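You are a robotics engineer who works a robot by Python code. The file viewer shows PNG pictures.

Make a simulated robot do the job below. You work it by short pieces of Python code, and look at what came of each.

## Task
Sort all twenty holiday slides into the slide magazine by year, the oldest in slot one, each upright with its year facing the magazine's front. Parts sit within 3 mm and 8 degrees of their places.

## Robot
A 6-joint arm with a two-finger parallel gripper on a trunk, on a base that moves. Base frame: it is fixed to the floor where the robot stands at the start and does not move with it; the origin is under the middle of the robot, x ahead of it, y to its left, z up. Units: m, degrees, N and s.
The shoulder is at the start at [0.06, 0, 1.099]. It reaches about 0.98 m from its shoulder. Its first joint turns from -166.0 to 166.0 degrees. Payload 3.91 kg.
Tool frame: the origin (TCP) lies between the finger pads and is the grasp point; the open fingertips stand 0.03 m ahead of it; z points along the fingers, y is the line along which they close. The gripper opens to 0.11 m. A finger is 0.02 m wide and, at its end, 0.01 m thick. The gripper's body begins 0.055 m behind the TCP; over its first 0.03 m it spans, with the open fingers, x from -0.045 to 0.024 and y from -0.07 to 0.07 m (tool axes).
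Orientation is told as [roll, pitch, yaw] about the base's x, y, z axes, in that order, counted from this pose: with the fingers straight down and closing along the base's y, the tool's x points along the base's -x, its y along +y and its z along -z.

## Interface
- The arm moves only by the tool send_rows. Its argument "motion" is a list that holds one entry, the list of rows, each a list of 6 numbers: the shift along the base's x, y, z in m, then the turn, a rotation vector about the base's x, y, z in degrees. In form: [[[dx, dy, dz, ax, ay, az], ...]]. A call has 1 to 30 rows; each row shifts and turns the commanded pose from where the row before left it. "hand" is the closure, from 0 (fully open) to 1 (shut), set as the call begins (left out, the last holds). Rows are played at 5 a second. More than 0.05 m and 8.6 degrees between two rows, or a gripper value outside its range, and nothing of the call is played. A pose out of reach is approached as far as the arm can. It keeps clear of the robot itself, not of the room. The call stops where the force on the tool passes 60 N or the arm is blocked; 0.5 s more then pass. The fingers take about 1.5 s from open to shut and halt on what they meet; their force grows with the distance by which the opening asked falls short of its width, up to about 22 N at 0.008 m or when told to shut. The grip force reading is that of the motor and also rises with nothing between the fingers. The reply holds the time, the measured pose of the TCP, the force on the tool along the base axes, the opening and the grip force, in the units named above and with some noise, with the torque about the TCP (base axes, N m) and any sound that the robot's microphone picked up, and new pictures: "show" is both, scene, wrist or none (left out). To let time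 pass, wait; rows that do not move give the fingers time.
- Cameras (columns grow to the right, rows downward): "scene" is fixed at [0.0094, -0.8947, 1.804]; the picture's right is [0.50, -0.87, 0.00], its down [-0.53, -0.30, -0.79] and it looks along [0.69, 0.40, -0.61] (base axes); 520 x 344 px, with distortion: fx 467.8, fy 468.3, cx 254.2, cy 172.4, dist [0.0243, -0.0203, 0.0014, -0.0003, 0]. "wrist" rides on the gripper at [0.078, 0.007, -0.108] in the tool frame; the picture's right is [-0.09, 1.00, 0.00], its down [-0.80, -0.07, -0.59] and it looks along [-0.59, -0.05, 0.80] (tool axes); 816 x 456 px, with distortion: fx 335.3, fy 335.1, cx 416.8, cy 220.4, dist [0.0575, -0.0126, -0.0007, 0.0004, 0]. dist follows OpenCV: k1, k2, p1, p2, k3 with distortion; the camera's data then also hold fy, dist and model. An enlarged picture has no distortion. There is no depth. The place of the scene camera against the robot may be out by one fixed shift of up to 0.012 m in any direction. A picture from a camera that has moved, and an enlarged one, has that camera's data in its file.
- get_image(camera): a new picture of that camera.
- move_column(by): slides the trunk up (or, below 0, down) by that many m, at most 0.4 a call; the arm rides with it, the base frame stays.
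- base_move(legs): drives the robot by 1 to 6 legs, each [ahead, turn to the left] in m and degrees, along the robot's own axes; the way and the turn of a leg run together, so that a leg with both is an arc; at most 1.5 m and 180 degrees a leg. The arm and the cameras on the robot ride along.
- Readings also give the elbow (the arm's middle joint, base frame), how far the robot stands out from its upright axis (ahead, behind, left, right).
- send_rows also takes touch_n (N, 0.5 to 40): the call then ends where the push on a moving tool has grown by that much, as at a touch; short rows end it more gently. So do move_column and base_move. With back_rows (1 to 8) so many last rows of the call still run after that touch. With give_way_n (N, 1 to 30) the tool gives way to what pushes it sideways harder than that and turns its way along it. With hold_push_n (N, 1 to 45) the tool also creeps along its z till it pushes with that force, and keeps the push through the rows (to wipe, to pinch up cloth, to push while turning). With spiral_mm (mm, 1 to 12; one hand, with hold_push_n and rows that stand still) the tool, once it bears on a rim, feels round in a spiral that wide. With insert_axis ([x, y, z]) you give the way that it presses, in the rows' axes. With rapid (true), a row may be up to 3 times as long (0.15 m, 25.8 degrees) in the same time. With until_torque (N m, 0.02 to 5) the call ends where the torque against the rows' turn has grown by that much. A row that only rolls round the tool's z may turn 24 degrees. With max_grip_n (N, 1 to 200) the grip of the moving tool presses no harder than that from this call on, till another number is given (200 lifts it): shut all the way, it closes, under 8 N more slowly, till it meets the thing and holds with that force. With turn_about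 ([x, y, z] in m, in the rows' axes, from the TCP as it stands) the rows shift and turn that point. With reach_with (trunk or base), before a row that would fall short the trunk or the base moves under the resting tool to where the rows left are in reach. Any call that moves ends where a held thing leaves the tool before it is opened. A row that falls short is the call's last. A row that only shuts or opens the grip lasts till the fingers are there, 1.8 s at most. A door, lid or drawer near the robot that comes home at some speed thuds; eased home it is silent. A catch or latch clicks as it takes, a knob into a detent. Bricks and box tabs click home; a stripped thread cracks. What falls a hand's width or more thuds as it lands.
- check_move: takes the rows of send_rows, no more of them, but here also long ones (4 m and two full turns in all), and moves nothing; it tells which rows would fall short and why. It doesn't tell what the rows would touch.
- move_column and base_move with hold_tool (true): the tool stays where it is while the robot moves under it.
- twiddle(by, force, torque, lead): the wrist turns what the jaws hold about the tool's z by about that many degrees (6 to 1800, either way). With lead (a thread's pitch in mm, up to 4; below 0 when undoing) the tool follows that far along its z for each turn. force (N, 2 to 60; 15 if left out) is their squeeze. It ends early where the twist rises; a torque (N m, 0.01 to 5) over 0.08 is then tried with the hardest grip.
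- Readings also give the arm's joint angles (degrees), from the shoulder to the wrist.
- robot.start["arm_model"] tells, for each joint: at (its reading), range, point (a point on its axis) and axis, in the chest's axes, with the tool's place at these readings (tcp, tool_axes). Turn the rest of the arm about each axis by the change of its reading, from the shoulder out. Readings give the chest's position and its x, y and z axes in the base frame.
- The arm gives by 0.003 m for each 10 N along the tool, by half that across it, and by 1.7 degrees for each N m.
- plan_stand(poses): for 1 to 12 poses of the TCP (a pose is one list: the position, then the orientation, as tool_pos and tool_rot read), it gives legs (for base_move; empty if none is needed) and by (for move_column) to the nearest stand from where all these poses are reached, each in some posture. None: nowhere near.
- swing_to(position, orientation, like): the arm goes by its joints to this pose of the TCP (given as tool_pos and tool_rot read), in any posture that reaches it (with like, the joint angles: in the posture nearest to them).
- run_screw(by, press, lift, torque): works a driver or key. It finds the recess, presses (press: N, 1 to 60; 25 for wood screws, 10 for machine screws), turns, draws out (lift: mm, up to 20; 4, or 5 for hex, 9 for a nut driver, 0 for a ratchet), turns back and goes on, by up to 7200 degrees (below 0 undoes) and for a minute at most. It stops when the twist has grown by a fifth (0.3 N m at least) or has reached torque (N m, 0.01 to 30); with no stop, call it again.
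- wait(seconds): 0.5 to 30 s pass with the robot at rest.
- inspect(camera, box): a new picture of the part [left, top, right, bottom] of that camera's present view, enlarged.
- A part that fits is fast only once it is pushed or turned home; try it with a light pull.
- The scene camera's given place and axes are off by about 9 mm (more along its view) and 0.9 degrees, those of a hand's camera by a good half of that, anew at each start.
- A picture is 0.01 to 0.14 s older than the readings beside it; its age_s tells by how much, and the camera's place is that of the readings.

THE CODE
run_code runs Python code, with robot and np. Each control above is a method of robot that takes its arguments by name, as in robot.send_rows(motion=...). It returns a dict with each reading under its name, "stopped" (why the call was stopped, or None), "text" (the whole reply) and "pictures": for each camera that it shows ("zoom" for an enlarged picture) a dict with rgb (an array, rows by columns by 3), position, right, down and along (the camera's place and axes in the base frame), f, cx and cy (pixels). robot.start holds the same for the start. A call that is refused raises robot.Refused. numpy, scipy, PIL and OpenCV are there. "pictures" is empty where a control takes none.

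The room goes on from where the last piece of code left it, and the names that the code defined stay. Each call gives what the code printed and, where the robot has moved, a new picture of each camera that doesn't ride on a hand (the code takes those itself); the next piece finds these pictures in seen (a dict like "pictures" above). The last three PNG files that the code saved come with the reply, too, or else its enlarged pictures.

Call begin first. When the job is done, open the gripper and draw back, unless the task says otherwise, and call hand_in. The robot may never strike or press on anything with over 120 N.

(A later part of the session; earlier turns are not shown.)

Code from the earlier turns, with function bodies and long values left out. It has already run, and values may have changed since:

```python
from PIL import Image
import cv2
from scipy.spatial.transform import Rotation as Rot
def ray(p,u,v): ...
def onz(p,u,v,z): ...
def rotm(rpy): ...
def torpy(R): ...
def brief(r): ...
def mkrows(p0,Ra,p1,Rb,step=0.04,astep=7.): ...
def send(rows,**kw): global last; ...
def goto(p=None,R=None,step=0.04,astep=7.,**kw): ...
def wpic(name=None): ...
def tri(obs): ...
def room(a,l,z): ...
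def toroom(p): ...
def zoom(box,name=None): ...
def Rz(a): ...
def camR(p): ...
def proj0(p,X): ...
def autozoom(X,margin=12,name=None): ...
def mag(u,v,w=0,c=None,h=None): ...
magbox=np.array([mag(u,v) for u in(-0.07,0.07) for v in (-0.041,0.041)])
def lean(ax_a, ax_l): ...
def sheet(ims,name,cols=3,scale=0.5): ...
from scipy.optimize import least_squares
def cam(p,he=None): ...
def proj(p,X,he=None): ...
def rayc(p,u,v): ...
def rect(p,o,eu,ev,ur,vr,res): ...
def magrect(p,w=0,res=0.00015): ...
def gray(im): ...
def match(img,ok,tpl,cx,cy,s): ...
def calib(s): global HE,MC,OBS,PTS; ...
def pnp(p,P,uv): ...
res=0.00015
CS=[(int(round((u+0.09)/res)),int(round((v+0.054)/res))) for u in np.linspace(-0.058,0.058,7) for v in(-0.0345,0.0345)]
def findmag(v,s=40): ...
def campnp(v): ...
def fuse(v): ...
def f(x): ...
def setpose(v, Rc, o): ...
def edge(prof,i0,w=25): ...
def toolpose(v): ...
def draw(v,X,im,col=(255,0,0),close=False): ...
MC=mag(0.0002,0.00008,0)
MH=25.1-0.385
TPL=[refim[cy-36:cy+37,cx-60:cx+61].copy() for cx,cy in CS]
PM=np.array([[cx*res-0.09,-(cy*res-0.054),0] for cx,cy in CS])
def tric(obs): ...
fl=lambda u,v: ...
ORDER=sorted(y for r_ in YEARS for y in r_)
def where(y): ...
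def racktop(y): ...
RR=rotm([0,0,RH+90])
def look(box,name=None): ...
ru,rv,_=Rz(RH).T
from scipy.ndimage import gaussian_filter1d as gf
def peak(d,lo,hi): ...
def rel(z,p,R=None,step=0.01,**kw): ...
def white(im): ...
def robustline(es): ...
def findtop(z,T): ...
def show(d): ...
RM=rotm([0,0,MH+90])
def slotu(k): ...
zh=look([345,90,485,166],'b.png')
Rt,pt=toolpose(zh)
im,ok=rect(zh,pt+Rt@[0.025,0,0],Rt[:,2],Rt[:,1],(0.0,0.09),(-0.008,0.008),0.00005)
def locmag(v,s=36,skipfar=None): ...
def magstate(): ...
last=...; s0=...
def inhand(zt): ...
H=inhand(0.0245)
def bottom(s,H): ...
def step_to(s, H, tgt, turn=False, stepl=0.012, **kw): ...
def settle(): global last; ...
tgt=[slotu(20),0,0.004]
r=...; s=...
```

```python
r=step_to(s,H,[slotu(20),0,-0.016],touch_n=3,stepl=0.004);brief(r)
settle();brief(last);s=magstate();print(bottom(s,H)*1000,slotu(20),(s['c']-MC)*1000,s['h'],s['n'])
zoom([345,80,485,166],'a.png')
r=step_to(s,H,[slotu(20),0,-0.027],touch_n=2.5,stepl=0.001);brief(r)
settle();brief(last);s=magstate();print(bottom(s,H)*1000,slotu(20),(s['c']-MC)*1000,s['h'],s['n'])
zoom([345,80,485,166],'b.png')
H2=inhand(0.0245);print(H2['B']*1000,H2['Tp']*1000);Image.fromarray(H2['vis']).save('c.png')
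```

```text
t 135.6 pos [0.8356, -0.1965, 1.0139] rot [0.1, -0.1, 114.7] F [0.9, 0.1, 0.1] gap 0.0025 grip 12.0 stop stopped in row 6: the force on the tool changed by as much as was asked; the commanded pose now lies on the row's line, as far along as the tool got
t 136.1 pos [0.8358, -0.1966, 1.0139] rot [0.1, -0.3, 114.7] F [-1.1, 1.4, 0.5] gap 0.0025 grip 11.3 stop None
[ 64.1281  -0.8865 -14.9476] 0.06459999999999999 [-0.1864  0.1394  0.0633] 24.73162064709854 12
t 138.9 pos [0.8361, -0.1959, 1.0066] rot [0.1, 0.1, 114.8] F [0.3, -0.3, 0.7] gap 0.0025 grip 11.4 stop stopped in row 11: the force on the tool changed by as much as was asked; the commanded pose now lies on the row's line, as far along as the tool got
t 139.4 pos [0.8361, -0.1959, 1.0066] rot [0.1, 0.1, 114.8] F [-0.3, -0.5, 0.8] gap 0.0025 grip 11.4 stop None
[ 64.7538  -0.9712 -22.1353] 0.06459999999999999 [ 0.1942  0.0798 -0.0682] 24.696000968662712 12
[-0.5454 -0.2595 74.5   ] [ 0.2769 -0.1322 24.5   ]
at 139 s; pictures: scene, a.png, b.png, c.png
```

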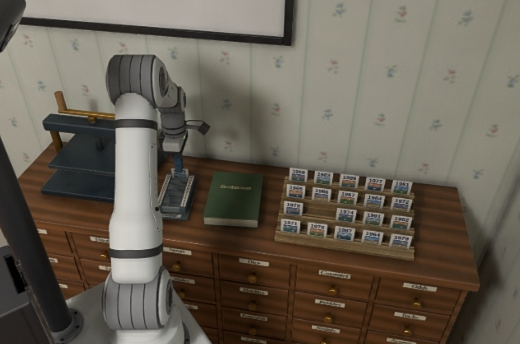

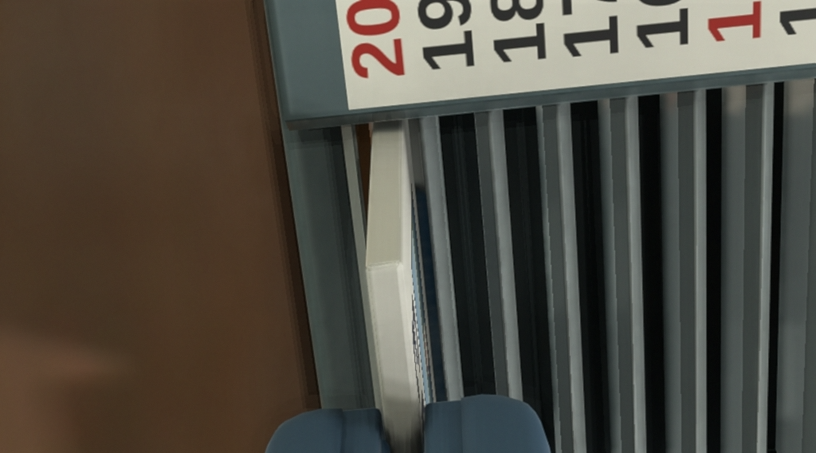

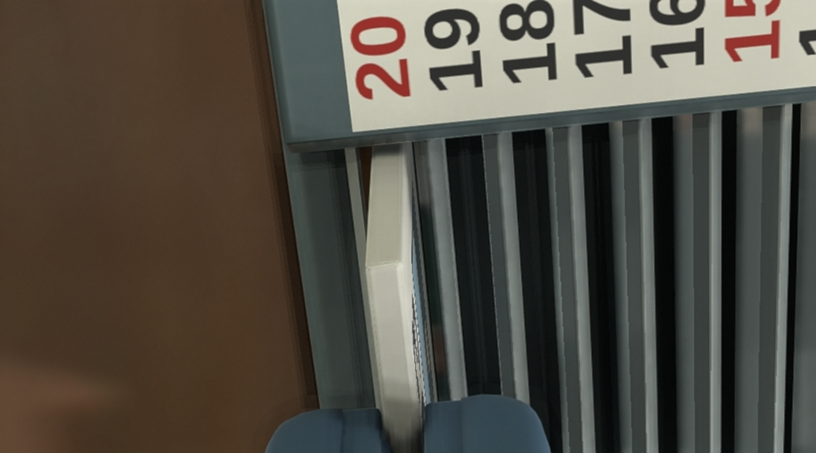

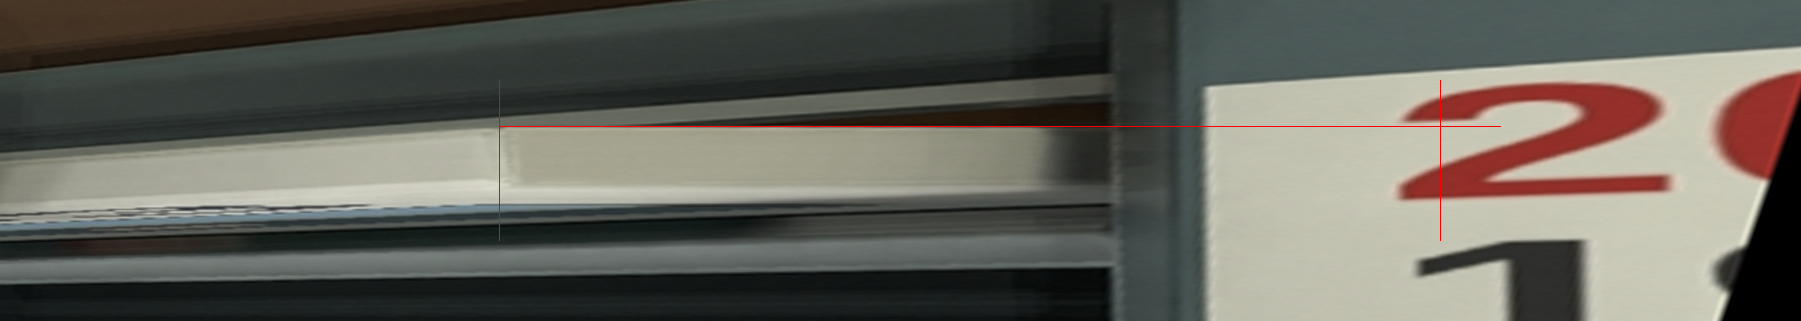

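```python
r=send([[0]*6]*2,hand=0.88);brief(r);settle()
r=send([[0,0,0.01,0,0,0]]*2);settle();brief(last)
s=magstate();print(s['p']*1000,(s['c']-MC)*1000,s['h'])
z=look([345,90,485,240],'b.png')
def findtop2(z,T,h):
    global ru,rv
    o=ru,rv;ru,rv,_=Rz(h).T
    try: return findtop(z,T)
    finally: ru,rv=o
ft=findtop2(z,s['c']+Rz(s['h'])@[slotu(20),0,0.0268],s['h']);print(show(ft));Image.fromarray(ft['vis']).save('a.png')
p=robot.inspect(camera='scene',box=[140,150,220,225])['pictures']['zoom'];Image.fromarray(p['rgb']).save('c.png')
```

```text
t 140.2 pos [0.8362, -0.1959, 1.0063] rot [0.1, 0.1, 114.8] F [0.2, -0.3, 0.0] gap 0.0135 grip 0.0 stop None
t 142.1 pos [0.8356, -0.1956, 1.0276] rot [0.1, 0.1, 114.8] F [-1.1, 0.2, -0.3] gap 0.0135 grip 0.1 stop None
[63.8001  0.0669 72.0577] [-0.2797  0.1594  0.8255] 24.747070389421406
{'u': 0.83, 'vn': -25.45, 'vf': 23.97, 'ang': -0.05, 'q': 0.71, 'fs': 0.11, 'ns': 0.01}
at 142 s; pictures: scene, b.png, a.png, c.png
```

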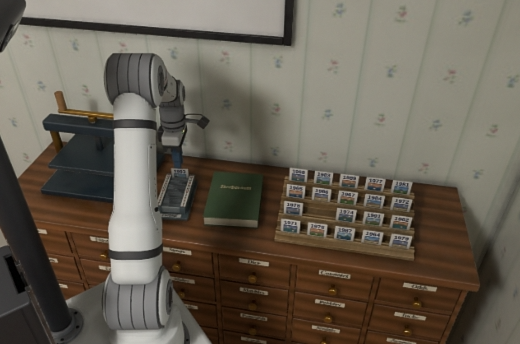

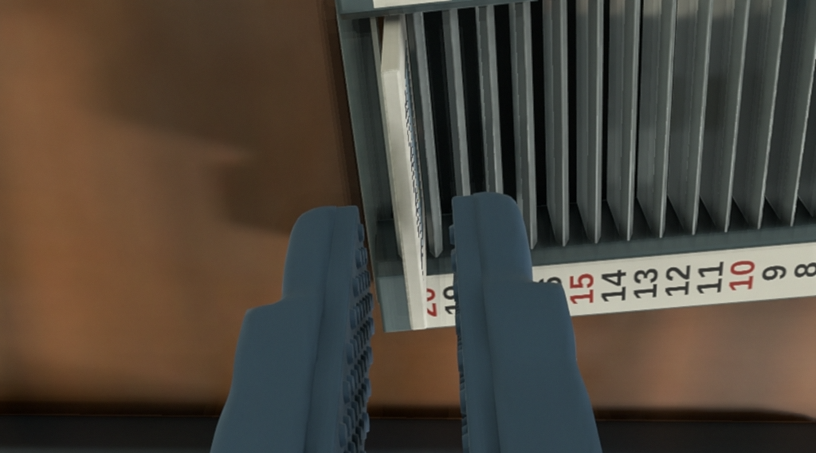

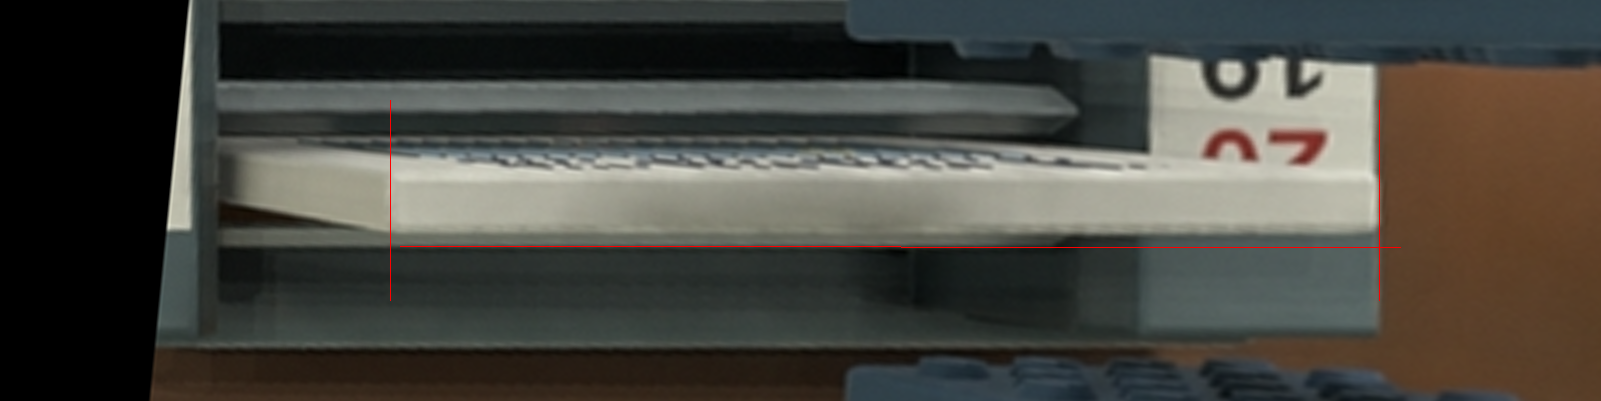

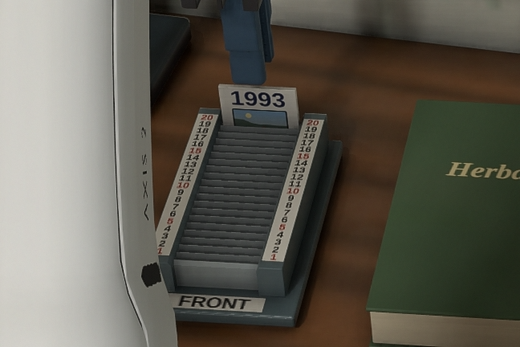

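```python
class Halt(Exception):pass
def chk(r,what):
    if r['stopped']: brief(r);raise Halt(what+': '+str(r['stopped']))
def racktop(y):
    i,j=where(y);return room(0.5781+0.050*i-0.00055*j,-0.8047-0.0693*j,0.9812+0.0172*i)
def angerr(Rt,Rw): return Rot.from_matrix(Rw@Rt.T).as_rotvec(degrees=True)
def path(pts,R,**kw):
    p=np.array(last['tool_pos']);Ra=rotm(last['tool_rot']);rows=[]
    for q in pts:
        q=np.array(q,float);Rb=R if np.linalg.norm(q[:2]-p[:2])>0.02 else Ra
        rows+=mkrows(p,Ra,q,Rb,0.035,5.);p=q;Ra=Rb
    return send(rows,**kw)
ZT=1.145;GD=0.0062;dbg={}
def pick(y):
    T=racktop(y);p=np.array(last['tool_pos'])
    chk(path([[p[0],p[1],ZT],[T[0],T[1],ZT]],RR,hand=0.82),'travel')
    settle();chk(goto(T+[0,0,0.046],RR,step=0.025),'hover');settle()
    z=look([345,80,485,225]);Rt,pt=toolpose(z);ft=findtop(z,T);dbg['hover']=ft['vis']
    if ft['q']<0.45 or abs(ft['u'])>0.003 or abs(ft['ang'])>2 or abs(ft['vn']+0.025)>0.003: raise Halt('top not found '+str(show(ft)))
    G=T+ru*ft['u']+rv*((ft['vn']+ft['vf'])/2+0.0006)
    for i in range(5):
        chk(rel(z,G+[0,0,0.030-GD],RR,touch_n=4),'down');settle()
        z=look([345,90,485,240]);Rt,pt=toolpose(z)
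        T2=np.array([pt[0],pt[1],T[2]]);ft=findtop(z,T2);dbg['grasp']=ft['vis']
        L=ft['vf']-ft['vn'];zt1=pt[2]-T[2];zt2=(zt1+0.116)*0.04886/L-0.116
        zt=0.6*zt1+0.4*zt2 if abs(zt1-zt2)<0.002 else zt1
        v=(ft['vn']+ft['vf'])/2+0.0006;ae=angerr(Rt,RR)
        if ft['q']<0.45 or abs(ft['ang'])>2: raise Halt('top lost '+str(show(ft)))
        if abs(ft['u'])<0.0006 and abs(v)<0.0015 and abs(zt-(0.03-GD))<0.001 and abs(ae).max()<0.35:break
        G=T2+ru*ft['u']+rv*v+[0,0,zt1-zt]
    print(y,'grasp tries',i+1,'u %.2f v %.2f zt %.1f/%.1f ang %.2f'%(ft['u']*1e3,v*1e3,zt1*1e3,zt2*1e3,ft['ang']),ae.round(2))
    if abs(ft['u'])>0.0015 or not 0.021<zt<0.026: raise Halt('bad grasp pose')
    r=send([[0]*6],hand=1.0,max_grip_n=12);settle()
    if not 0.0015<last['finger_gap']<0.004: raise Halt('gap %s'%last['finger_gap'])
    chk(send([[0,0,0.005,0,0,0]]*4,touch_n=8),'lift')
    p=np.array(last['tool_pos']);B=room(0.65,-0.64,ZT)
    chk(path([[p[0],p[1],ZT],B],RM),'carry');settle()
    H=inhand(zt);dbg['hand']=H['vis']
    print('  in hand bottom',(H['B']*1e3).round(2),'top',(H['Tp']*1e3).round(2),'q %.2f'%H['q'],'gap',last['finger_gap'])
    if H['q']<0.6 or abs(H['B'][0])>0.003 or abs(H['B'][1])>0.001 or H['bs']<0.015 or last['finger_gap']<0.0015: raise Halt('in-hand odd')
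    return H
def mstate():
    s=magstate()
    if s['n']<5 or s['e']>0.12: Image.fromarray(s['z']['rgb']).save('err.png');raise Halt('magazine fix poor %s %s'%(s['n'],s['e']))
    return s
def approach(k,H):
    u=slotu(k);A=mag(u-0.0015,0,0.040+H['B'][2])
    chk(path([[A[0],A[1],ZT],A],RM),'to magazine');settle();s=mstate()
    for i in range(4):
        tgt=np.array([u-0.0012,0,0.036]);e=(tgt-bottom(s,H))*1e3;ae=angerr(s['Rt'],rotm([0,0,s['h']+90]))
        if abs(e[:2]).max()<1.5 and abs(ae).max()<0.25:break
        chk(step_to(s,H,tgt,turn=abs(ae).max()>=0.25,touch_n=4),'align');settle();s=mstate()
    chk(step_to(s,H,[u-0.0012,0,0.016],touch_n=3),'pass neighbour');settle();s=mstate()
    tgt=np.array([u,0,0.003])
    for j in range(6):
        chk(step_to(s,H,tgt,touch_n=3),'servo');settle();s=mstate();e=(tgt-bottom(s,H))*1e3
        if abs(e[0])<0.5 and abs(e[1])<0.6:break
    print('  over slot',k,'tries',i,j+1,'err',e.round(2),'ang',angerr(s['Rt'],rotm([0,0,s['h']+90])).round(2),'n',s['n'],'mag',((s['c']-MC)*1e3).round(1),round(s['h'],2))
    return s
H=pick(1991);s=approach(19,H)
def stack(name,keys=('hover','grasp','hand')):
    Image.fromarray(np.vstack([cv2.resize(dbg[k],(900,200),interpolation=cv2.INTER_AREA) for k in keys if k in dbg])).save(name)
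stack('a.png');Image.fromarray(s['z']['rgb']).save('b.png');zoom([345,80,485,166],'c.png')
```

```text
1991 grasp tries 3 u -0.39 v -0.06 zt 23.6/23.4 ang 0.04 [-0.12 -0.05 -0.07]
  in hand bottom [ 0.91 -0.06 73.51] top [ 0.9  -0.05 23.51] q 1.00 gap 0.0027
  over slot 19 tries 3 1 err [ 0.09 -0.51 -0.44] ang [-0.05  0.1  -0.44] n 12 mag [ 0.7  0.3 -0. ] 24.7
at 170 s; pictures: scene, a.png, b.png, c.png
```

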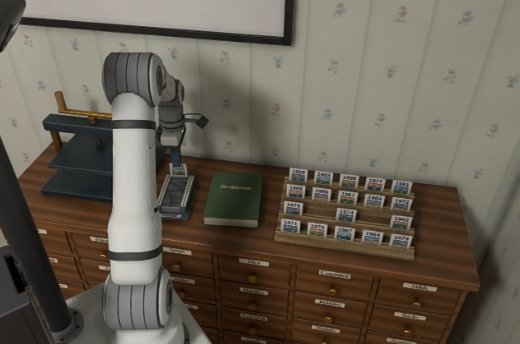

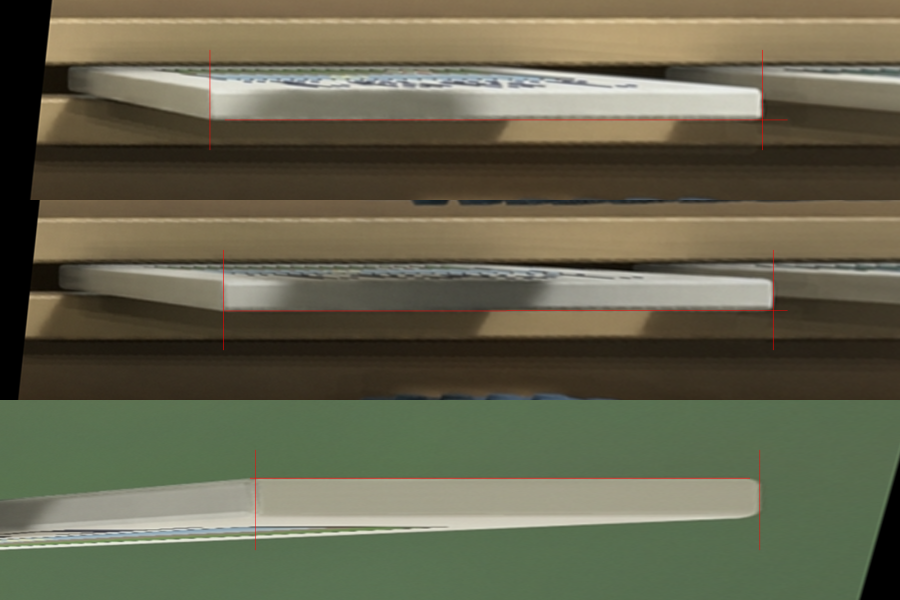

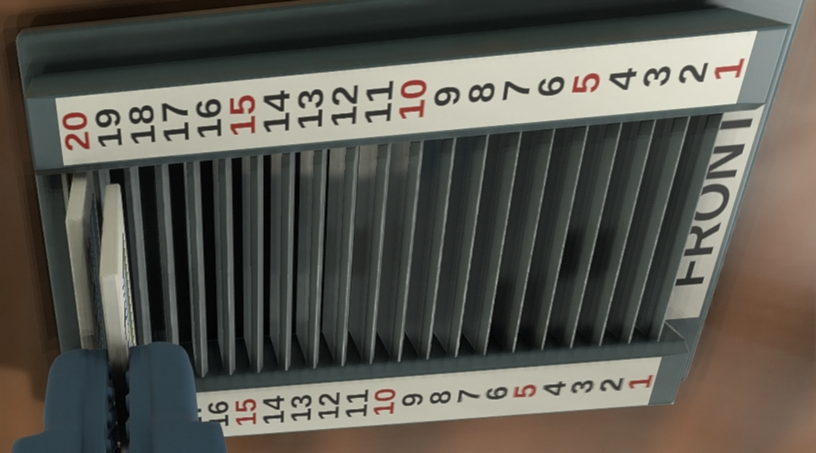

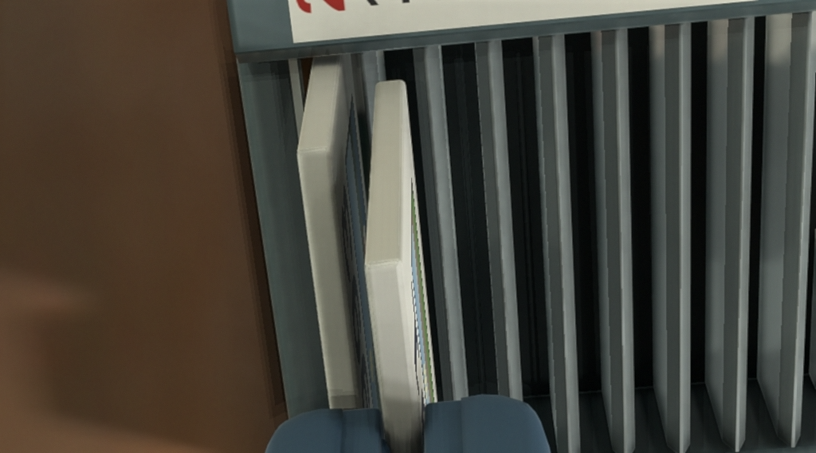

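```python
def insert(k,H,s):
    u=slotu(k);wb=0.0592-H['B'][2]
    for i in range(4):
        r=step_to(s,H,[u,0,wb],touch_n=3,stepl=0.004);settle();s=mstate();b=bottom(s,H)
        print('  insert',((b-[u,0,0])*1e3).round(2),'touch' if r['stopped'] else '', 'F',last['ft_force'],'mag',((s['c']-MC)*1e3).round(1),round(s['h'],2))
        if b[2]<wb+0.0025:break
    if b[2]>-0.009: raise Halt('not in slot')
    return s
def release(k):
    send([[0]*6]*2,hand=0.90);settle()
    chk(send([[0,0,0.008,0,0,0]]*2),'rise');settle()
    s=mstate();z=look([345,90,485,240]);dbg['placed']=z['rgb']
    im,ok=rect(z,s['c']+Rz(s['h'])@[slotu(k),0,0.0268],Rz(s['h'])[:,1],Rz(s['h'])[:,0],(-0.045,0.035),(-0.006,0.014),0.00005)
    b=np.log(im.astype(float).mean(2)+15)
    n0=peak(np.abs(np.gradient(gf(b[105:135].mean(0),3))),340,460)[0]*0.05-45
    for c in (400,1380):cv2.line(im,(c,0),(c,60),(255,0,0),2)
    for r_ in (90,150):cv2.line(im,(300,r_),(380,r_),(255,0,0),2)
    dbg['seat']=im;print('  released; near corner v %.1f'%n0,'mag',((s['c']-MC)*1e3).round(1),round(s['h'],2))
    return s
s=insert(19,H,s);zoom([345,80,485,166],'c.png')
s=release(19)
Image.fromarray(dbg['seat']).save('a.png')
p=robot.inspect(camera='scene',box=[140,150,220,225])['pictures']['zoom'];Image.fromarray(p['rgb']).save('b.png')
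```

```text
insert [  0.75   0.11 -13.72]  F [-0.8, -0.5, 0.1] mag [ 0.5  0.4 -0.1] 24.64
  released; near corner v -24.4 mag [ 0.2  0.8 -0.1] 24.75
at 175 s; pictures: scene, c.png, a.png, b.png
```

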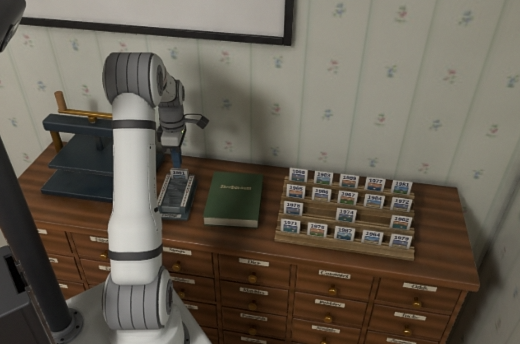

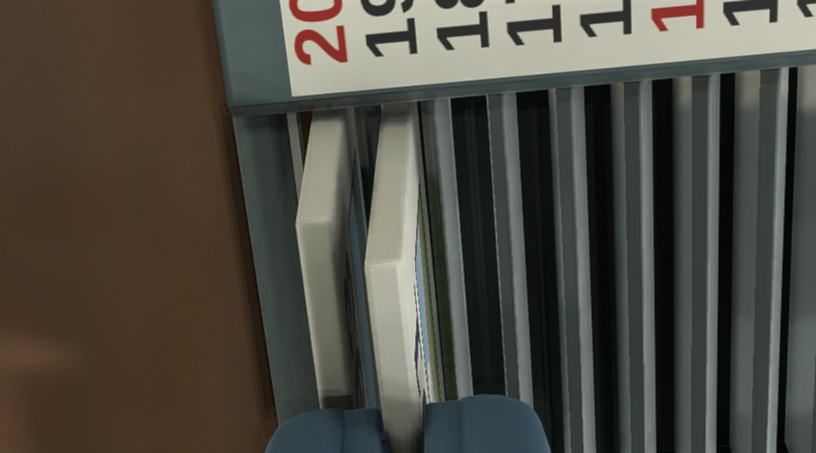

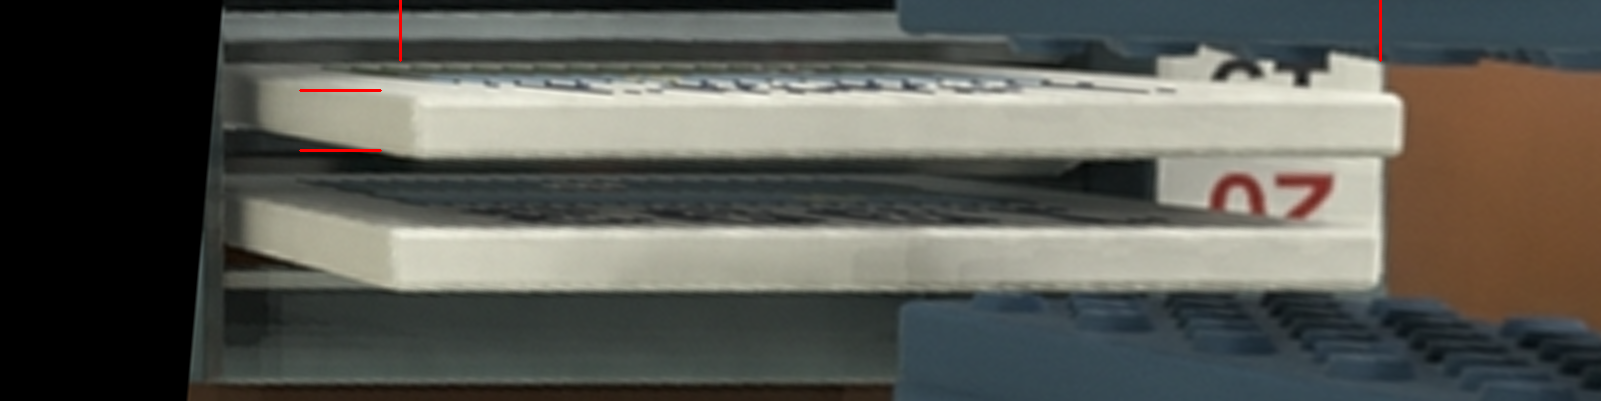

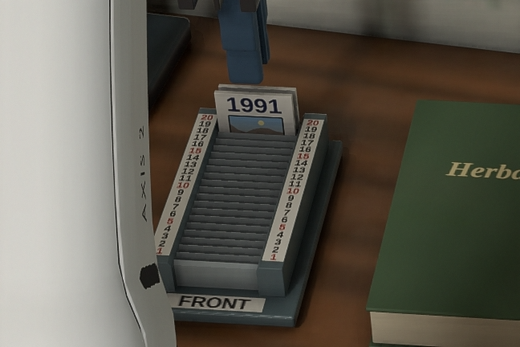

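```python
proof={}
def do(k):
    global H,s
    y=ORDER[k-1];H=pick(y);s=approach(k,H);s=insert(k,H,s);s=release(k)
    p=robot.inspect(camera='scene',box=[140,155,220,225])['pictures']['zoom'];proof[k]=p['rgb']
    return [cv2.resize(dbg[n],(600,150),interpolation=cv2.INTER_AREA) for n in('grasp','hand','seat')]
def batch(ks):
    rows=[];done=[]
    try:
        for k in ks: rows.append(np.hstack(do(k)));done.append(k)
    except Halt as e:
        print('HALT at slot',k,e);stack('c.png');
    if rows:
        Image.fromarray(np.vstack(rows)).save('a.png');Image.fromarray(np.hstack([proof[k][40:,110:400] for k in done])).save('b.png')
batch([18,17])
```

```text
1989 grasp tries 3 u -0.35 v -0.83 zt 24.7/22.8 ang 0.86 [0.21 0.12 0.07]
  in hand bottom [ 0.73 -0.16 73.94] top [ 0.83 -0.19 23.94] q 1.00 gap 0.0025
  over slot 18 tries 1 2 err [-0.04  0.13  0.02] ang [0.01 0.07 0.  ] n 12 mag [ 0.5 -0.3  1. ] 24.79
  insert [  0.33   0.4  -13.34]  F [-0.6, 0.1, 0.3] mag [ 0.3  0.2 -0. ] 24.69
  released; near corner v -24.6 mag [ 0.8 -0.2  0. ] 24.68
1987 grasp tries 1 u -0.13 v 0.89 zt 23.7/23.6 ang -0.03 [ 0.14 -0.02 -0.18]
  in hand bottom [-1.08 -0.18 73.67] top [-0.81 -0.01 23.67] q 1.00 gap 0.0026
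  over slot 17 tries 2 1 err [-0.18  0.36 -1.1 ] ang [-0.14  0.1  -0.19] n 11 mag [-0.2 -0.2 -0.7] 24.73
  insert [ -0.81  -0.53 -13.25]  F [-0.1, -0.3, 0.4] mag [-0.5  0.5  0.8] 24.68
  released; near corner v -25.5 mag [-0.1  0.1  0.2] 24.73
at 233 s; pictures: scene, a.png, b.png
```

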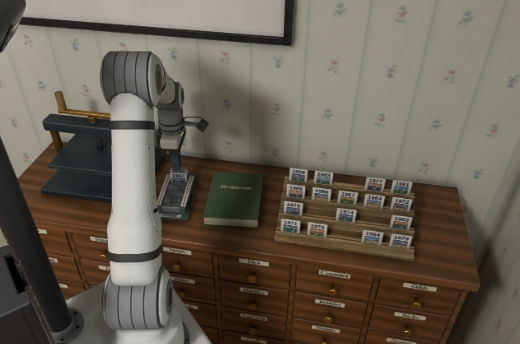

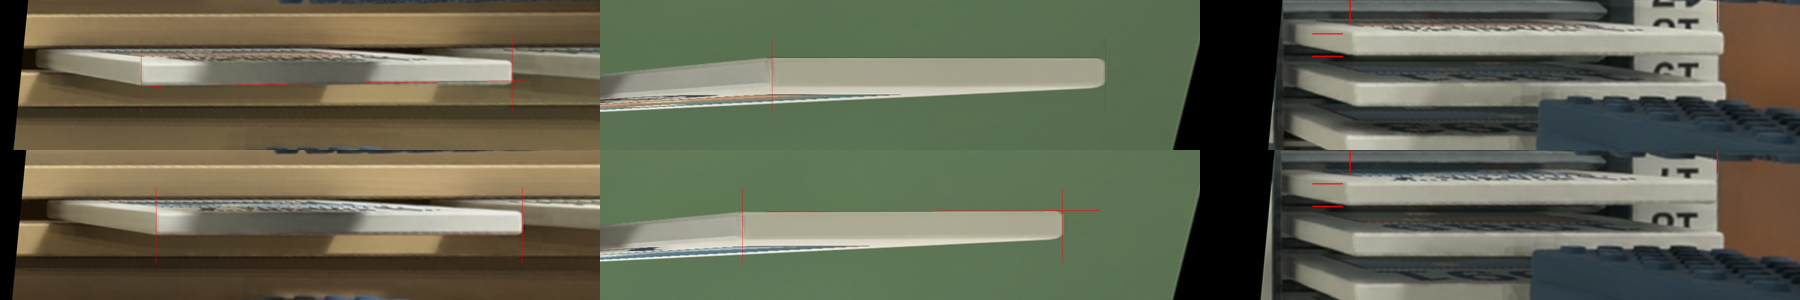

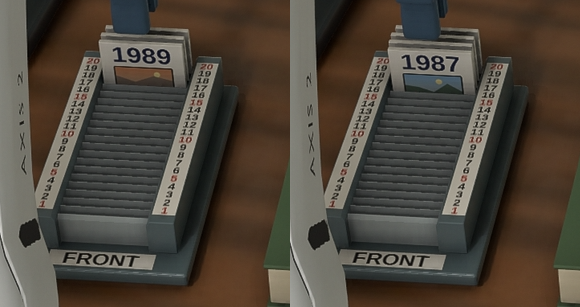

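```python
batch([16,15,14])
p=np.array(last['tool_pos']);Ra=rotm(last['tool_rot'])
for y in (1981,1972):
    T=racktop(y);q=np.array([T[0],T[1],ZT])
    rows=mkrows(p,Ra,[p[0],p[1],ZT],Ra,1,100)+mkrows([p[0],p[1],ZT],Ra,q,RR,1,100)+mkrows(q,RR,T+[0,0,0.10],RR,1,100)+mkrows(T+[0,0,0.10],RR,T+[0,0,0.023],RR,1,100)
    print(y,robot.check_move(motion=[rows])['text'])
```

```text
1986 grasp tries 1 u -0.04 v -0.85 zt 24.5/22.8 ang -0.07 [-0.03  0.11  0.25]
  in hand bottom [ 1.31  0.17 73.8 ] top [ 1.38 -0.09 23.8 ] q 1.00 gap 0.0024
  over slot 16 tries 1 1 err [-0.23  0.3  -0.42] ang [0.23 0.07 0.18] n 11 mag [ 0.4  0.2 -0.3] 24.78
  insert [-0.08 -0.95 -3.34] touch F [0.6, -0.7, 0.0] mag [-0.3  0.1  1.1] 24.69
  insert [  0.14   0.19 -14.49]  F [-0.4, 0.7, -0.4] mag [ 0.2  0.1 -0. ] 24.77
  released; near corner v -25.2 mag [-0.2  0.5  0.3] 24.68
HALT at slot 15 top lost {'u': 1.25, 'vn': -26.56, 'vf': 22.84, 'ang': 0.31, 'q': 0.41, 'fs': 0.15, 'ns': 0.03}
1981 would fall short: row 2, 3 (row 2: the arm is stretched; short by 0.016 m and 0.0 degrees; another posture of the arm reaches the last pose; with reach_with the robot looks for a place from which the rows are in reach)
1972 every row is in reach
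at 269 s; pictures: scene, c.png, a.png, b.png
```

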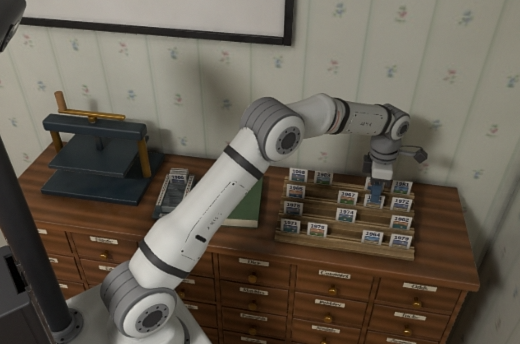

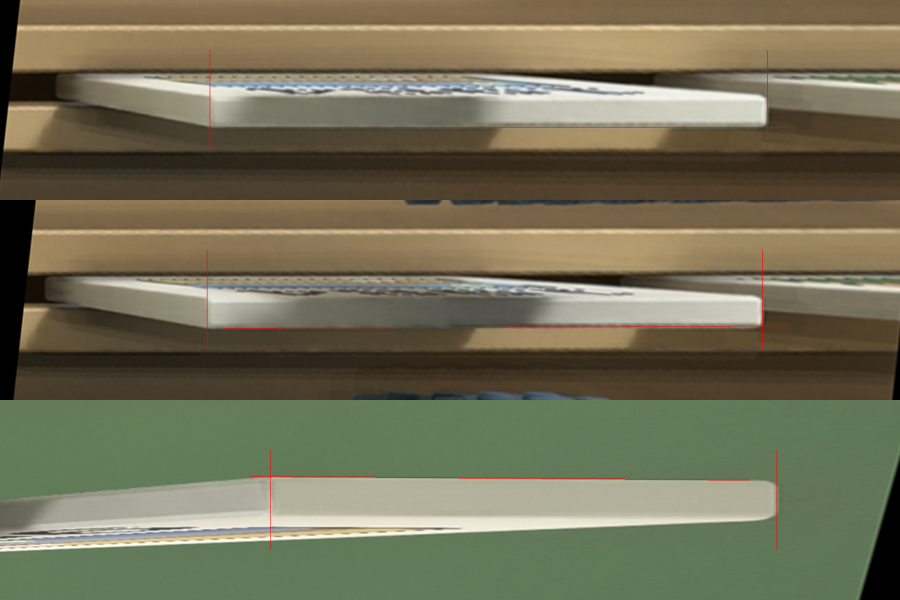

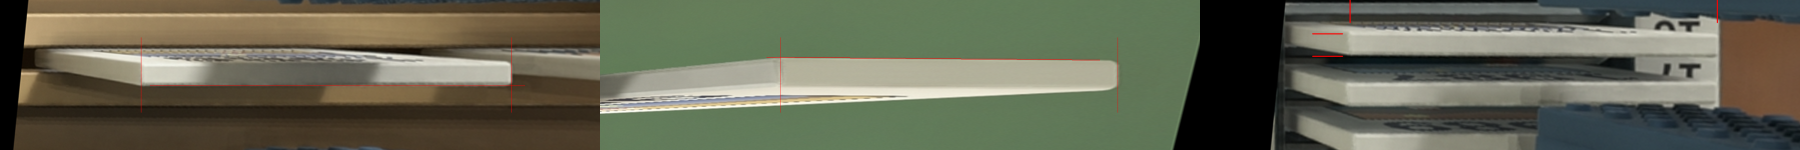

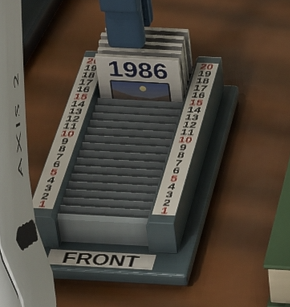

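```python
def findtop(z,T):
    s=0.00005
    im,ok=rect(z,T,rv,ru,(-0.045,0.035),(-0.01,0.01),s);B=im[...,2].astype(float);b=np.log(B+15)
    pr=B[:,480:1320].mean(1)
    sc=np.array([pr[i-22:i-4].mean()-pr[i+4:i+16].mean() if 30<i<380 else -1e3 for i in range(len(pr))])
    g=-np.gradient(gf(pr,2));p0=peak(sc,150,310)[0];p0=peak(g,p0-12,p0+12)[0]
    es=[(c,peak(-np.gradient(gf(B[:,c-25:c+25].mean(1),2)),p0-12,p0+12)[0]) for c in range(480,1330,50)]
    k,q=robustline(np.array(es))
    e=int(np.polyval(k,1380));pr=gf(b[e-40:e-12].mean(0),2);far,fs=peak(-np.gradient(pr),1320,1480)
    e=int(np.polyval(k,400));pr=gf(b[e-40:e-12].mean(0),2);near,ns=peak(np.abs(np.gradient(pr)),far-1005,far-955)
    u=np.polyval(k,900)*s-0.01-0.0015;vn=near*s-0.045;vf=far*s-0.045
    vis=im.copy();cv2.line(vis,(400,int(np.polyval(k,400))),(1400,int(np.polyval(k,1400))),(255,0,0),2)
    for c in(near,far):cv2.line(vis,(int(c),100),(int(c),300),(255,0,0),2)
    return dict(u=u,vn=vn,vf=vf,ang=-np.degrees(k[0]),q=q,fs=fs,ns=ns,vis=vis)
z=look([345,90,485,240]);Rt,pt=toolpose(z);print(show(findtop(z,np.array([pt[0],pt[1],racktop(1984)[2]]))))
batch([15,14])
```

```text
{'u': 1.05, 'vn': -26.56, 'vf': 22.81, 'ang': 0.89, 'q': 1.0, 'fs': 0.12, 'ns': 0.03}
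1984 grasp tries 3 u -0.04 v 0.30 zt 24.1/22.9 ang 0.89 [-0.16  0.19  0.03]
  in hand bottom [ 0.13 -0.07 73.61] top [ 0.12 -0.09 23.61] q 1.00 gap 0.003
  over slot 15 tries 1 2 err [-0.49  0.15  0.4 ] ang [ 0.12 -0.2  -0.  ] n 11 mag [-0.1 -0.1  0.2] 24.66
  insert [ -0.86  -0.46 -13.96]  F [0.5, 0.3, -1.0] mag [ 0.3 -0.2 -0.1] 24.84
  released; near corner v -25.4 mag [ 0.1  0.3 -0. ] 24.81
1983 grasp tries 1 u -0.33 v -0.19 zt 23.7/22.0 ang 1.04 [ 0.15 -0.03  0.2 ]
  in hand bottom [ 1.38  0.15 73.03] top [ 1.41 -0.17 23.03] q 1.00 gap 0.0026
  over slot 14 tries 1 1 err [-0.    0.05 -0.17] ang [ 0.29  0.11 -0.02] n 10 mag [ 0.7 -0.2 -0.1] 24.73
  insert [  0.18   0.57 -11.7 ] touch F [0.6, -0.7, 0.5] mag [ 0.2  1.3 -0.8] 24.66
  released; near corner v -24.9 mag [ 0.   1.1 -0.4] 24.71
at 323 s; pictures: scene, a.png, b.png
```

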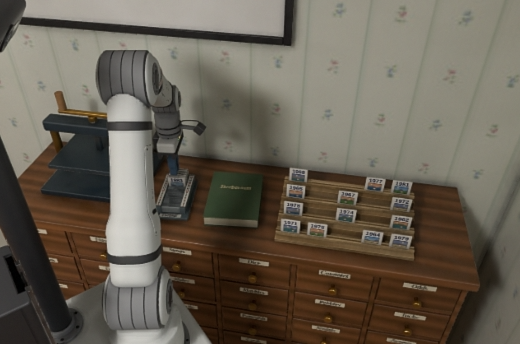

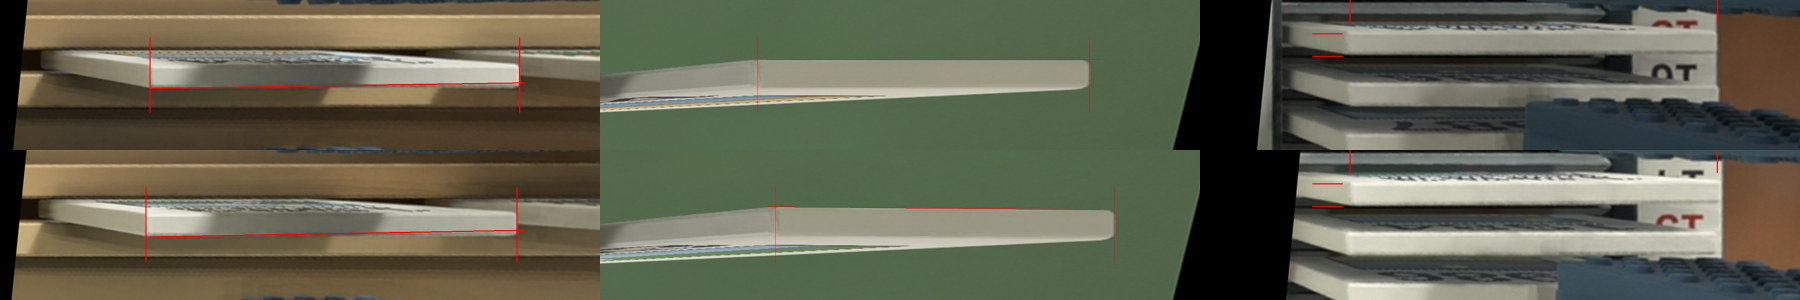

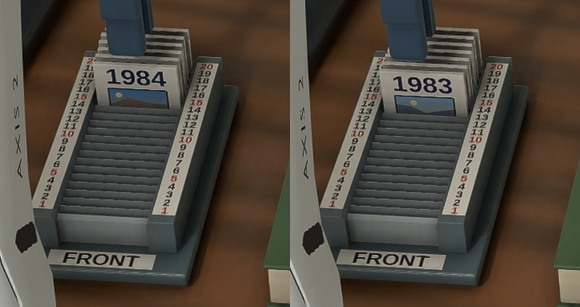

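```python
import inspect as _i
def findtop(z,T):
    s=0.00005
    im,ok=rect(z,T,rv,ru,(-0.045,0.035),(-0.01,0.01),s);B=im[...,2].astype(float);b=np.log(B+15)
    pr=B[:,480:1320].mean(1)
    sc=np.array([pr[i-22:i-4].mean()-pr[i+4:i+16].mean() if 30<i<380 else -1e3 for i in range(len(pr))])
    g=-np.gradient(gf(b[:,480:1320].mean(1),2));p0=peak(sc,150,310)[0];p0=peak(g,p0-8,p0+14)[0]
    es=[(c,peak(-np.gradient(gf(b[:,c-25:c+25].mean(1),2)),p0-6,p0+9)[0]) for c in range(480,1330,50)]
    k,q=robustline(np.array(es))
    e=int(np.polyval(k,1380));pr=gf(b[e-40:e-12].mean(0),2);far,fs=peak(-np.gradient(pr),1320,1480)
    e=int(np.polyval(k,400));pr=gf(b[e-40:e-12].mean(0),2);near,ns=peak(np.abs(np.gradient(pr)),far-1005,far-955)
    u=np.polyval(k,900)*s-0.01-0.0015;vn=near*s-0.045;vf=far*s-0.045
    vis=im.copy();cv2.line(vis,(400,int(np.polyval(k,400))),(1400,int(np.polyval(k,1400))),(255,0,0),2)
    for c in(near,far):cv2.line(vis,(int(c),100),(int(c),300),(255,0,0),2)
    return dict(u=u,vn=vn,vf=vf,ang=-np.degrees(k[0]),q=q,fs=fs,ns=ns,vis=vis)
last=robot.move_column(by=0.075);print(last['text'])
p=np.array(last['tool_pos']);Ra=rotm(last['tool_rot'])
for zt_ in (1.145,1.13):
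    T=racktop(1981);q=np.array([T[0],T[1],zt_])
    rows=mkrows(p,Ra,[p[0],p[1],zt_],Ra,1,100)+mkrows([p[0],p[1],zt_],Ra,q,RR,1,100)+mkrows(q,RR,T+[0,0,0.023],RR,1,100)
    print(zt_,robot.check_move(motion=[rows])['text'])
```

```text
time_s: 324.1
tool_pos: [0.7995, -0.2108, 1.1062]
tool_rot: [-0.1, 0.1, 114.8]
ft_force: [-0.1, -0.3, 0.7]
wrist_torque: [0.01, 0.03, -0.01]
finger_gap: 0.0115
grip_force: 0.1
joint angles: [-55.9, 24.1, 0.0, 106.3, -0.2, 49.6, -84.3]
elbow: [0.5326, -0.3662, 1.5204]
trunk travel left (down, up): [-0.599, 0.011]
robot x, y, heading: [0.3097, -0.4377, -25.6]
stands out: [0.424, 0.26, 0.477, 0.263]
chest position: [0.3095, -0.4383, 1.1733]
chest axes: [[0.9023, -0.4311, -0.0001], [0.4311, 0.9023, -0.0001], [0.0001, 0.0, 1.0]]
stops so far: 1
1.145 every row is in reach
1.13 every row is in reach
at 324 s; pictures: scene
```

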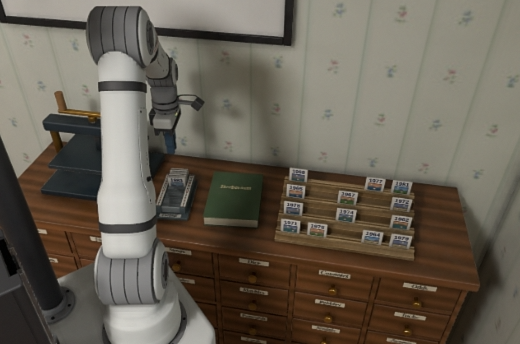

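```python
ZT=1.132
batch([13])
```

```text
1981 grasp tries 4 u -0.50 v 0.78 zt 25.0/23.2 ang 0.72 [ 0.13 -0.13 -0.05]
  in hand bottom [-0.05  0.04 74.27] top [-0.03 -0.14 24.27] q 1.00 gap 0.0022
  over slot 13 tries 2 4 err [ 0.21  0.11 -0.32] ang [-0.18  0.09 -0.19] n 10 mag [-0.5 -0.7 -0.5] 24.77
  insert [-0.28  1.65 -2.91] touch F [0.6, -0.1, 0.5] mag [-0.3  0.4  0.3] 24.68
  insert [-0.16  1.09 -3.69] touch F [0.3, -0.7, -0.5] mag [-0.   0.8  0.2] 24.75
  insert [ -0.85   0.77 -16.05]  F [-0.5, -0.5, -0.2] mag [ 0.  -1.   0.3] 24.7
  released; near corner v -24.5 mag [ 0.1  0.3 -0.4] 24.73
at 361 s; pictures: scene, a.png, b.png
```

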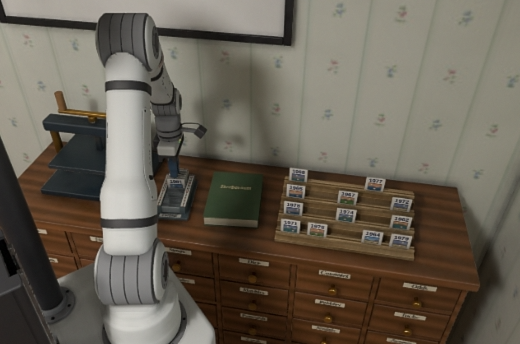

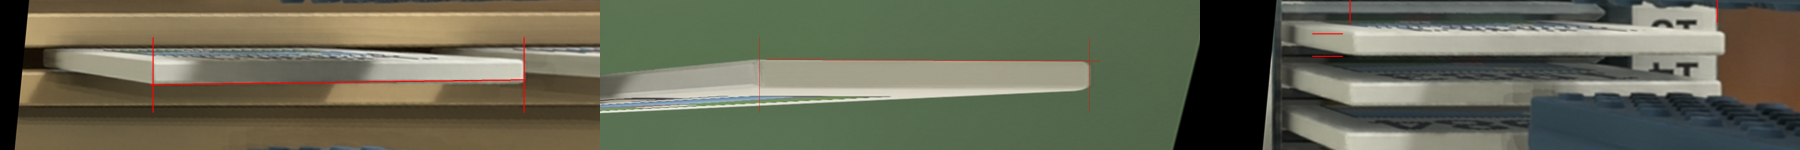

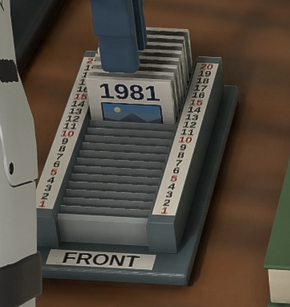

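```python
ZT=1.14
batch([12,11,10])
```

```text
1979 grasp tries 2 u -0.35 v -0.05 zt 24.2/24.3 ang 0.14 [-0.3   0.11 -0.04]
  in hand bottom [ 0.99  0.51 74.21] top [ 0.86 -0.06 24.21] q 1.00 gap 0.0023
  over slot 12 tries 2 3 err [ 0.49 -0.37 -0.75] ang [ 0.2  -0.22 -0.14] n 10 mag [-0.6  0.3 -0.6] 24.63
  insert [ -0.06  -1.26 -13.18] touch F [-0.1, 0.5, -0.2] mag [-0.3  0.3  0.1] 24.71
  released; near corner v -25.4 mag [ 0.3  0.9 -0.2] 24.82
1978 grasp tries 2 u -0.21 v -1.49 zt 23.5/23.5 ang -0.07 [-0.08 -0.    0.13]
  in hand bottom [ 1.4   0.18 73.48] top [ 1.31 -0.08 23.48] q 1.00 gap 0.0027
  over slot 11 tries 1 1 err [0.49 0.58 0.03] ang [-0.01  0.13 -0.1 ] n 9 mag [ 0.6 -0.1  0.1] 24.78
  insert [ -2.2   -0.64 -14.58]  F [1.3, 0.2, 0.8] mag [-0.1 -1.2 -0.2] 24.77
  released; near corner v -25.4 mag [ 0.1 -0.3  0.1] 24.67
1977 grasp tries 3 u 0.24 v -0.09 zt 23.9/24.3 ang 0.01 [ 0.04 -0.11 -0.19]
  in hand bottom [ 3.19  0.14 74.05] top [ 3.22 -0.24 24.05] q 1.00 gap 0.0023
HALT at slot 10 in-hand odd
at 438 s; pictures: scene, c.png, a.png, b.png
```

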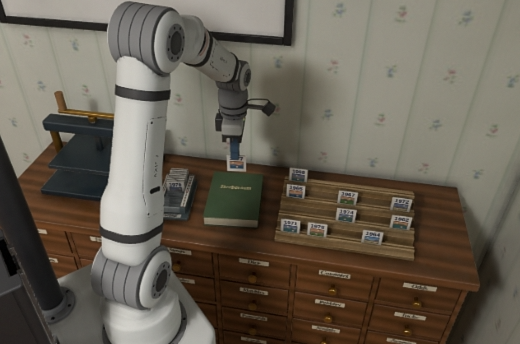

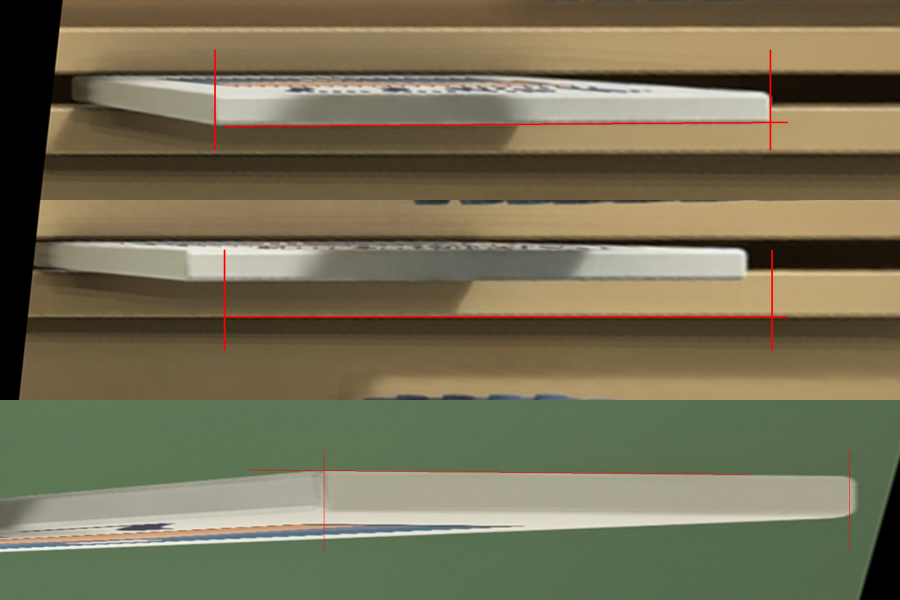

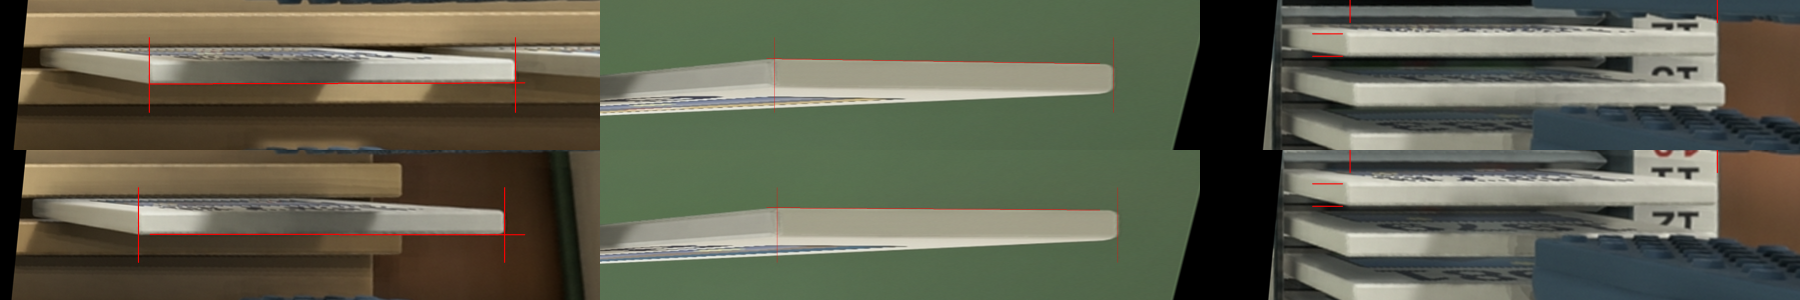

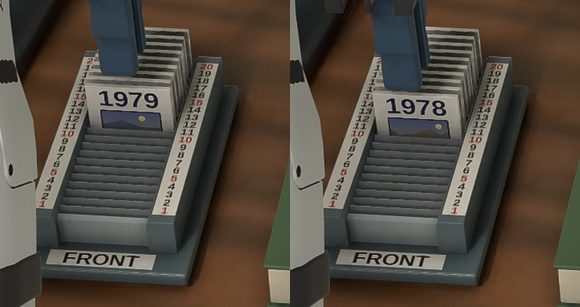

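```python
def findtop(z,T):
    s=0.00005
    im,ok=rect(z,T,rv,ru,(-0.045,0.035),(-0.01,0.01),s);B=im[...,2].astype(float);b=np.log(B+15)
    pr=white(im)[:,480:1320].mean(1)
    sc=np.array([pr[i-40:i-4].mean()-pr[i+4:i+24].mean() if 50<i<370 else -1e3 for i in range(len(pr))])
    g=-np.gradient(gf(b[:,480:1320].mean(1),2));p0,sw=peak(sc,130,330);p0=peak(g,p0-10,p0+14)[0]
    es=[(c,peak(-np.gradient(gf(b[:,c-25:c+25].mean(1),2)),p0-6,p0+9)[0]) for c in range(480,1330,50)]
    k,q=robustline(np.array(es))
    e=int(np.polyval(k,1380));pr=gf(b[e-40:e-12].mean(0),2);far,fs=peak(-np.gradient(pr),1290,1490)
    e=int(np.polyval(k,400));pr=gf(b[e-40:e-12].mean(0),2);near,ns=peak(np.abs(np.gradient(pr)),far-1005,far-955)
    u=np.polyval(k,900)*s-0.01-0.0015;vn=near*s-0.045;vf=far*s-0.045
    if sw<12 or fs<0.02:q=0
    vis=im.copy();cv2.line(vis,(400,int(np.polyval(k,400))),(1400,int(np.polyval(k,1400))),(255,0,0),2)
    for c in(near,far):cv2.line(vis,(int(c),100),(int(c),300),(255,0,0),2)
    return dict(u=u,vn=vn,vf=vf,ang=-np.degrees(k[0]),q=q,fs=fs,ns=ns,sw=sw,vis=vis)
def inhand(zt):
    z=look([345,84,485,162]);Rt,pt=toolpose(z);s=0.00005
    im,ok=rect(z,pt+Rt@[0.025,0,0],Rt[:,2],Rt[:,1],(0.0,0.095),(-0.008,0.008),s)
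    b=np.log(im.astype(float).mean(2)+15)
    es=[(c,peak(np.gradient(gf(b[:,c-25:c+25].mean(1),2)),80,175)[0]) for c in range(720,1380,50)]
    k,q=robustline(np.array(es))
    cols=np.arange(b.shape[1]);rows=np.polyval(k,cols)
    pr=np.mean([b[(rows+o).astype(int),cols] for o in range(14,46,2)],0)
    zb,bs=peak(-np.gradient(gf(pr,4)),1300,1800)
    ex=zb-1000*(zb*s+0.116)/(zt+0.0497+0.116)
    ztp,ts=peak(np.abs(np.gradient(gf(pr,6))),ex-50,ex+50)
    co=Rt.T@(cam(z)[1]-pt)
    sc=lambda zz,za:(zz-co[2])/(za-co[2])
    sb=sc(zt+0.0497,zb*s);st=sc(zt,ztp*s)
    xb=co[0]-(co[0]-0.025)*sb;xt=co[0]-(co[0]-0.025)*st
    yb=co[1]+(np.polyval(k,zb)*s-0.008-co[1])*sb+0.00153;yt=co[1]+(np.polyval(k,ztp)*s-0.008-co[1])*st+0.00153
    vis=im.copy();cv2.line(vis,(500,int(np.polyval(k,500))),(1500,int(np.polyval(k,1500))),(255,0,0),2)
    for c in(zb,ztp):cv2.line(vis,(int(c),80),(int(c),240),(255,0,0),2)
    return dict(B=np.array([xb-0.0249,yb,zt+0.05]),Tp=np.array([xt-0.0249,yt,zt]),q=q,bs=bs,ts=ts,vis=vis,z=z)
H=inhand(0.0239);print(H['B']*1e3,H['Tp']*1e3,H['q'],H['bs']);Image.fromarray(H['vis']).save('a.png')
look([345,90,485,200],'b.png')
s=approach(10,H);zoom([345,70,485,166],'c.png')
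```

```text
[ 3.4089  0.2017 73.9   ] [ 3.2566 -0.2375 23.9   ] 1.0 0.03817707264339676
  over slot 10 tries 1 4 err [-0.46  0.11 -0.1 ] ang [ 0.02  0.14 -0.01] n 9 mag [-0.1 -0.8 -0.1] 24.71
at 449 s; pictures: scene, a.png, b.png, c.png
```

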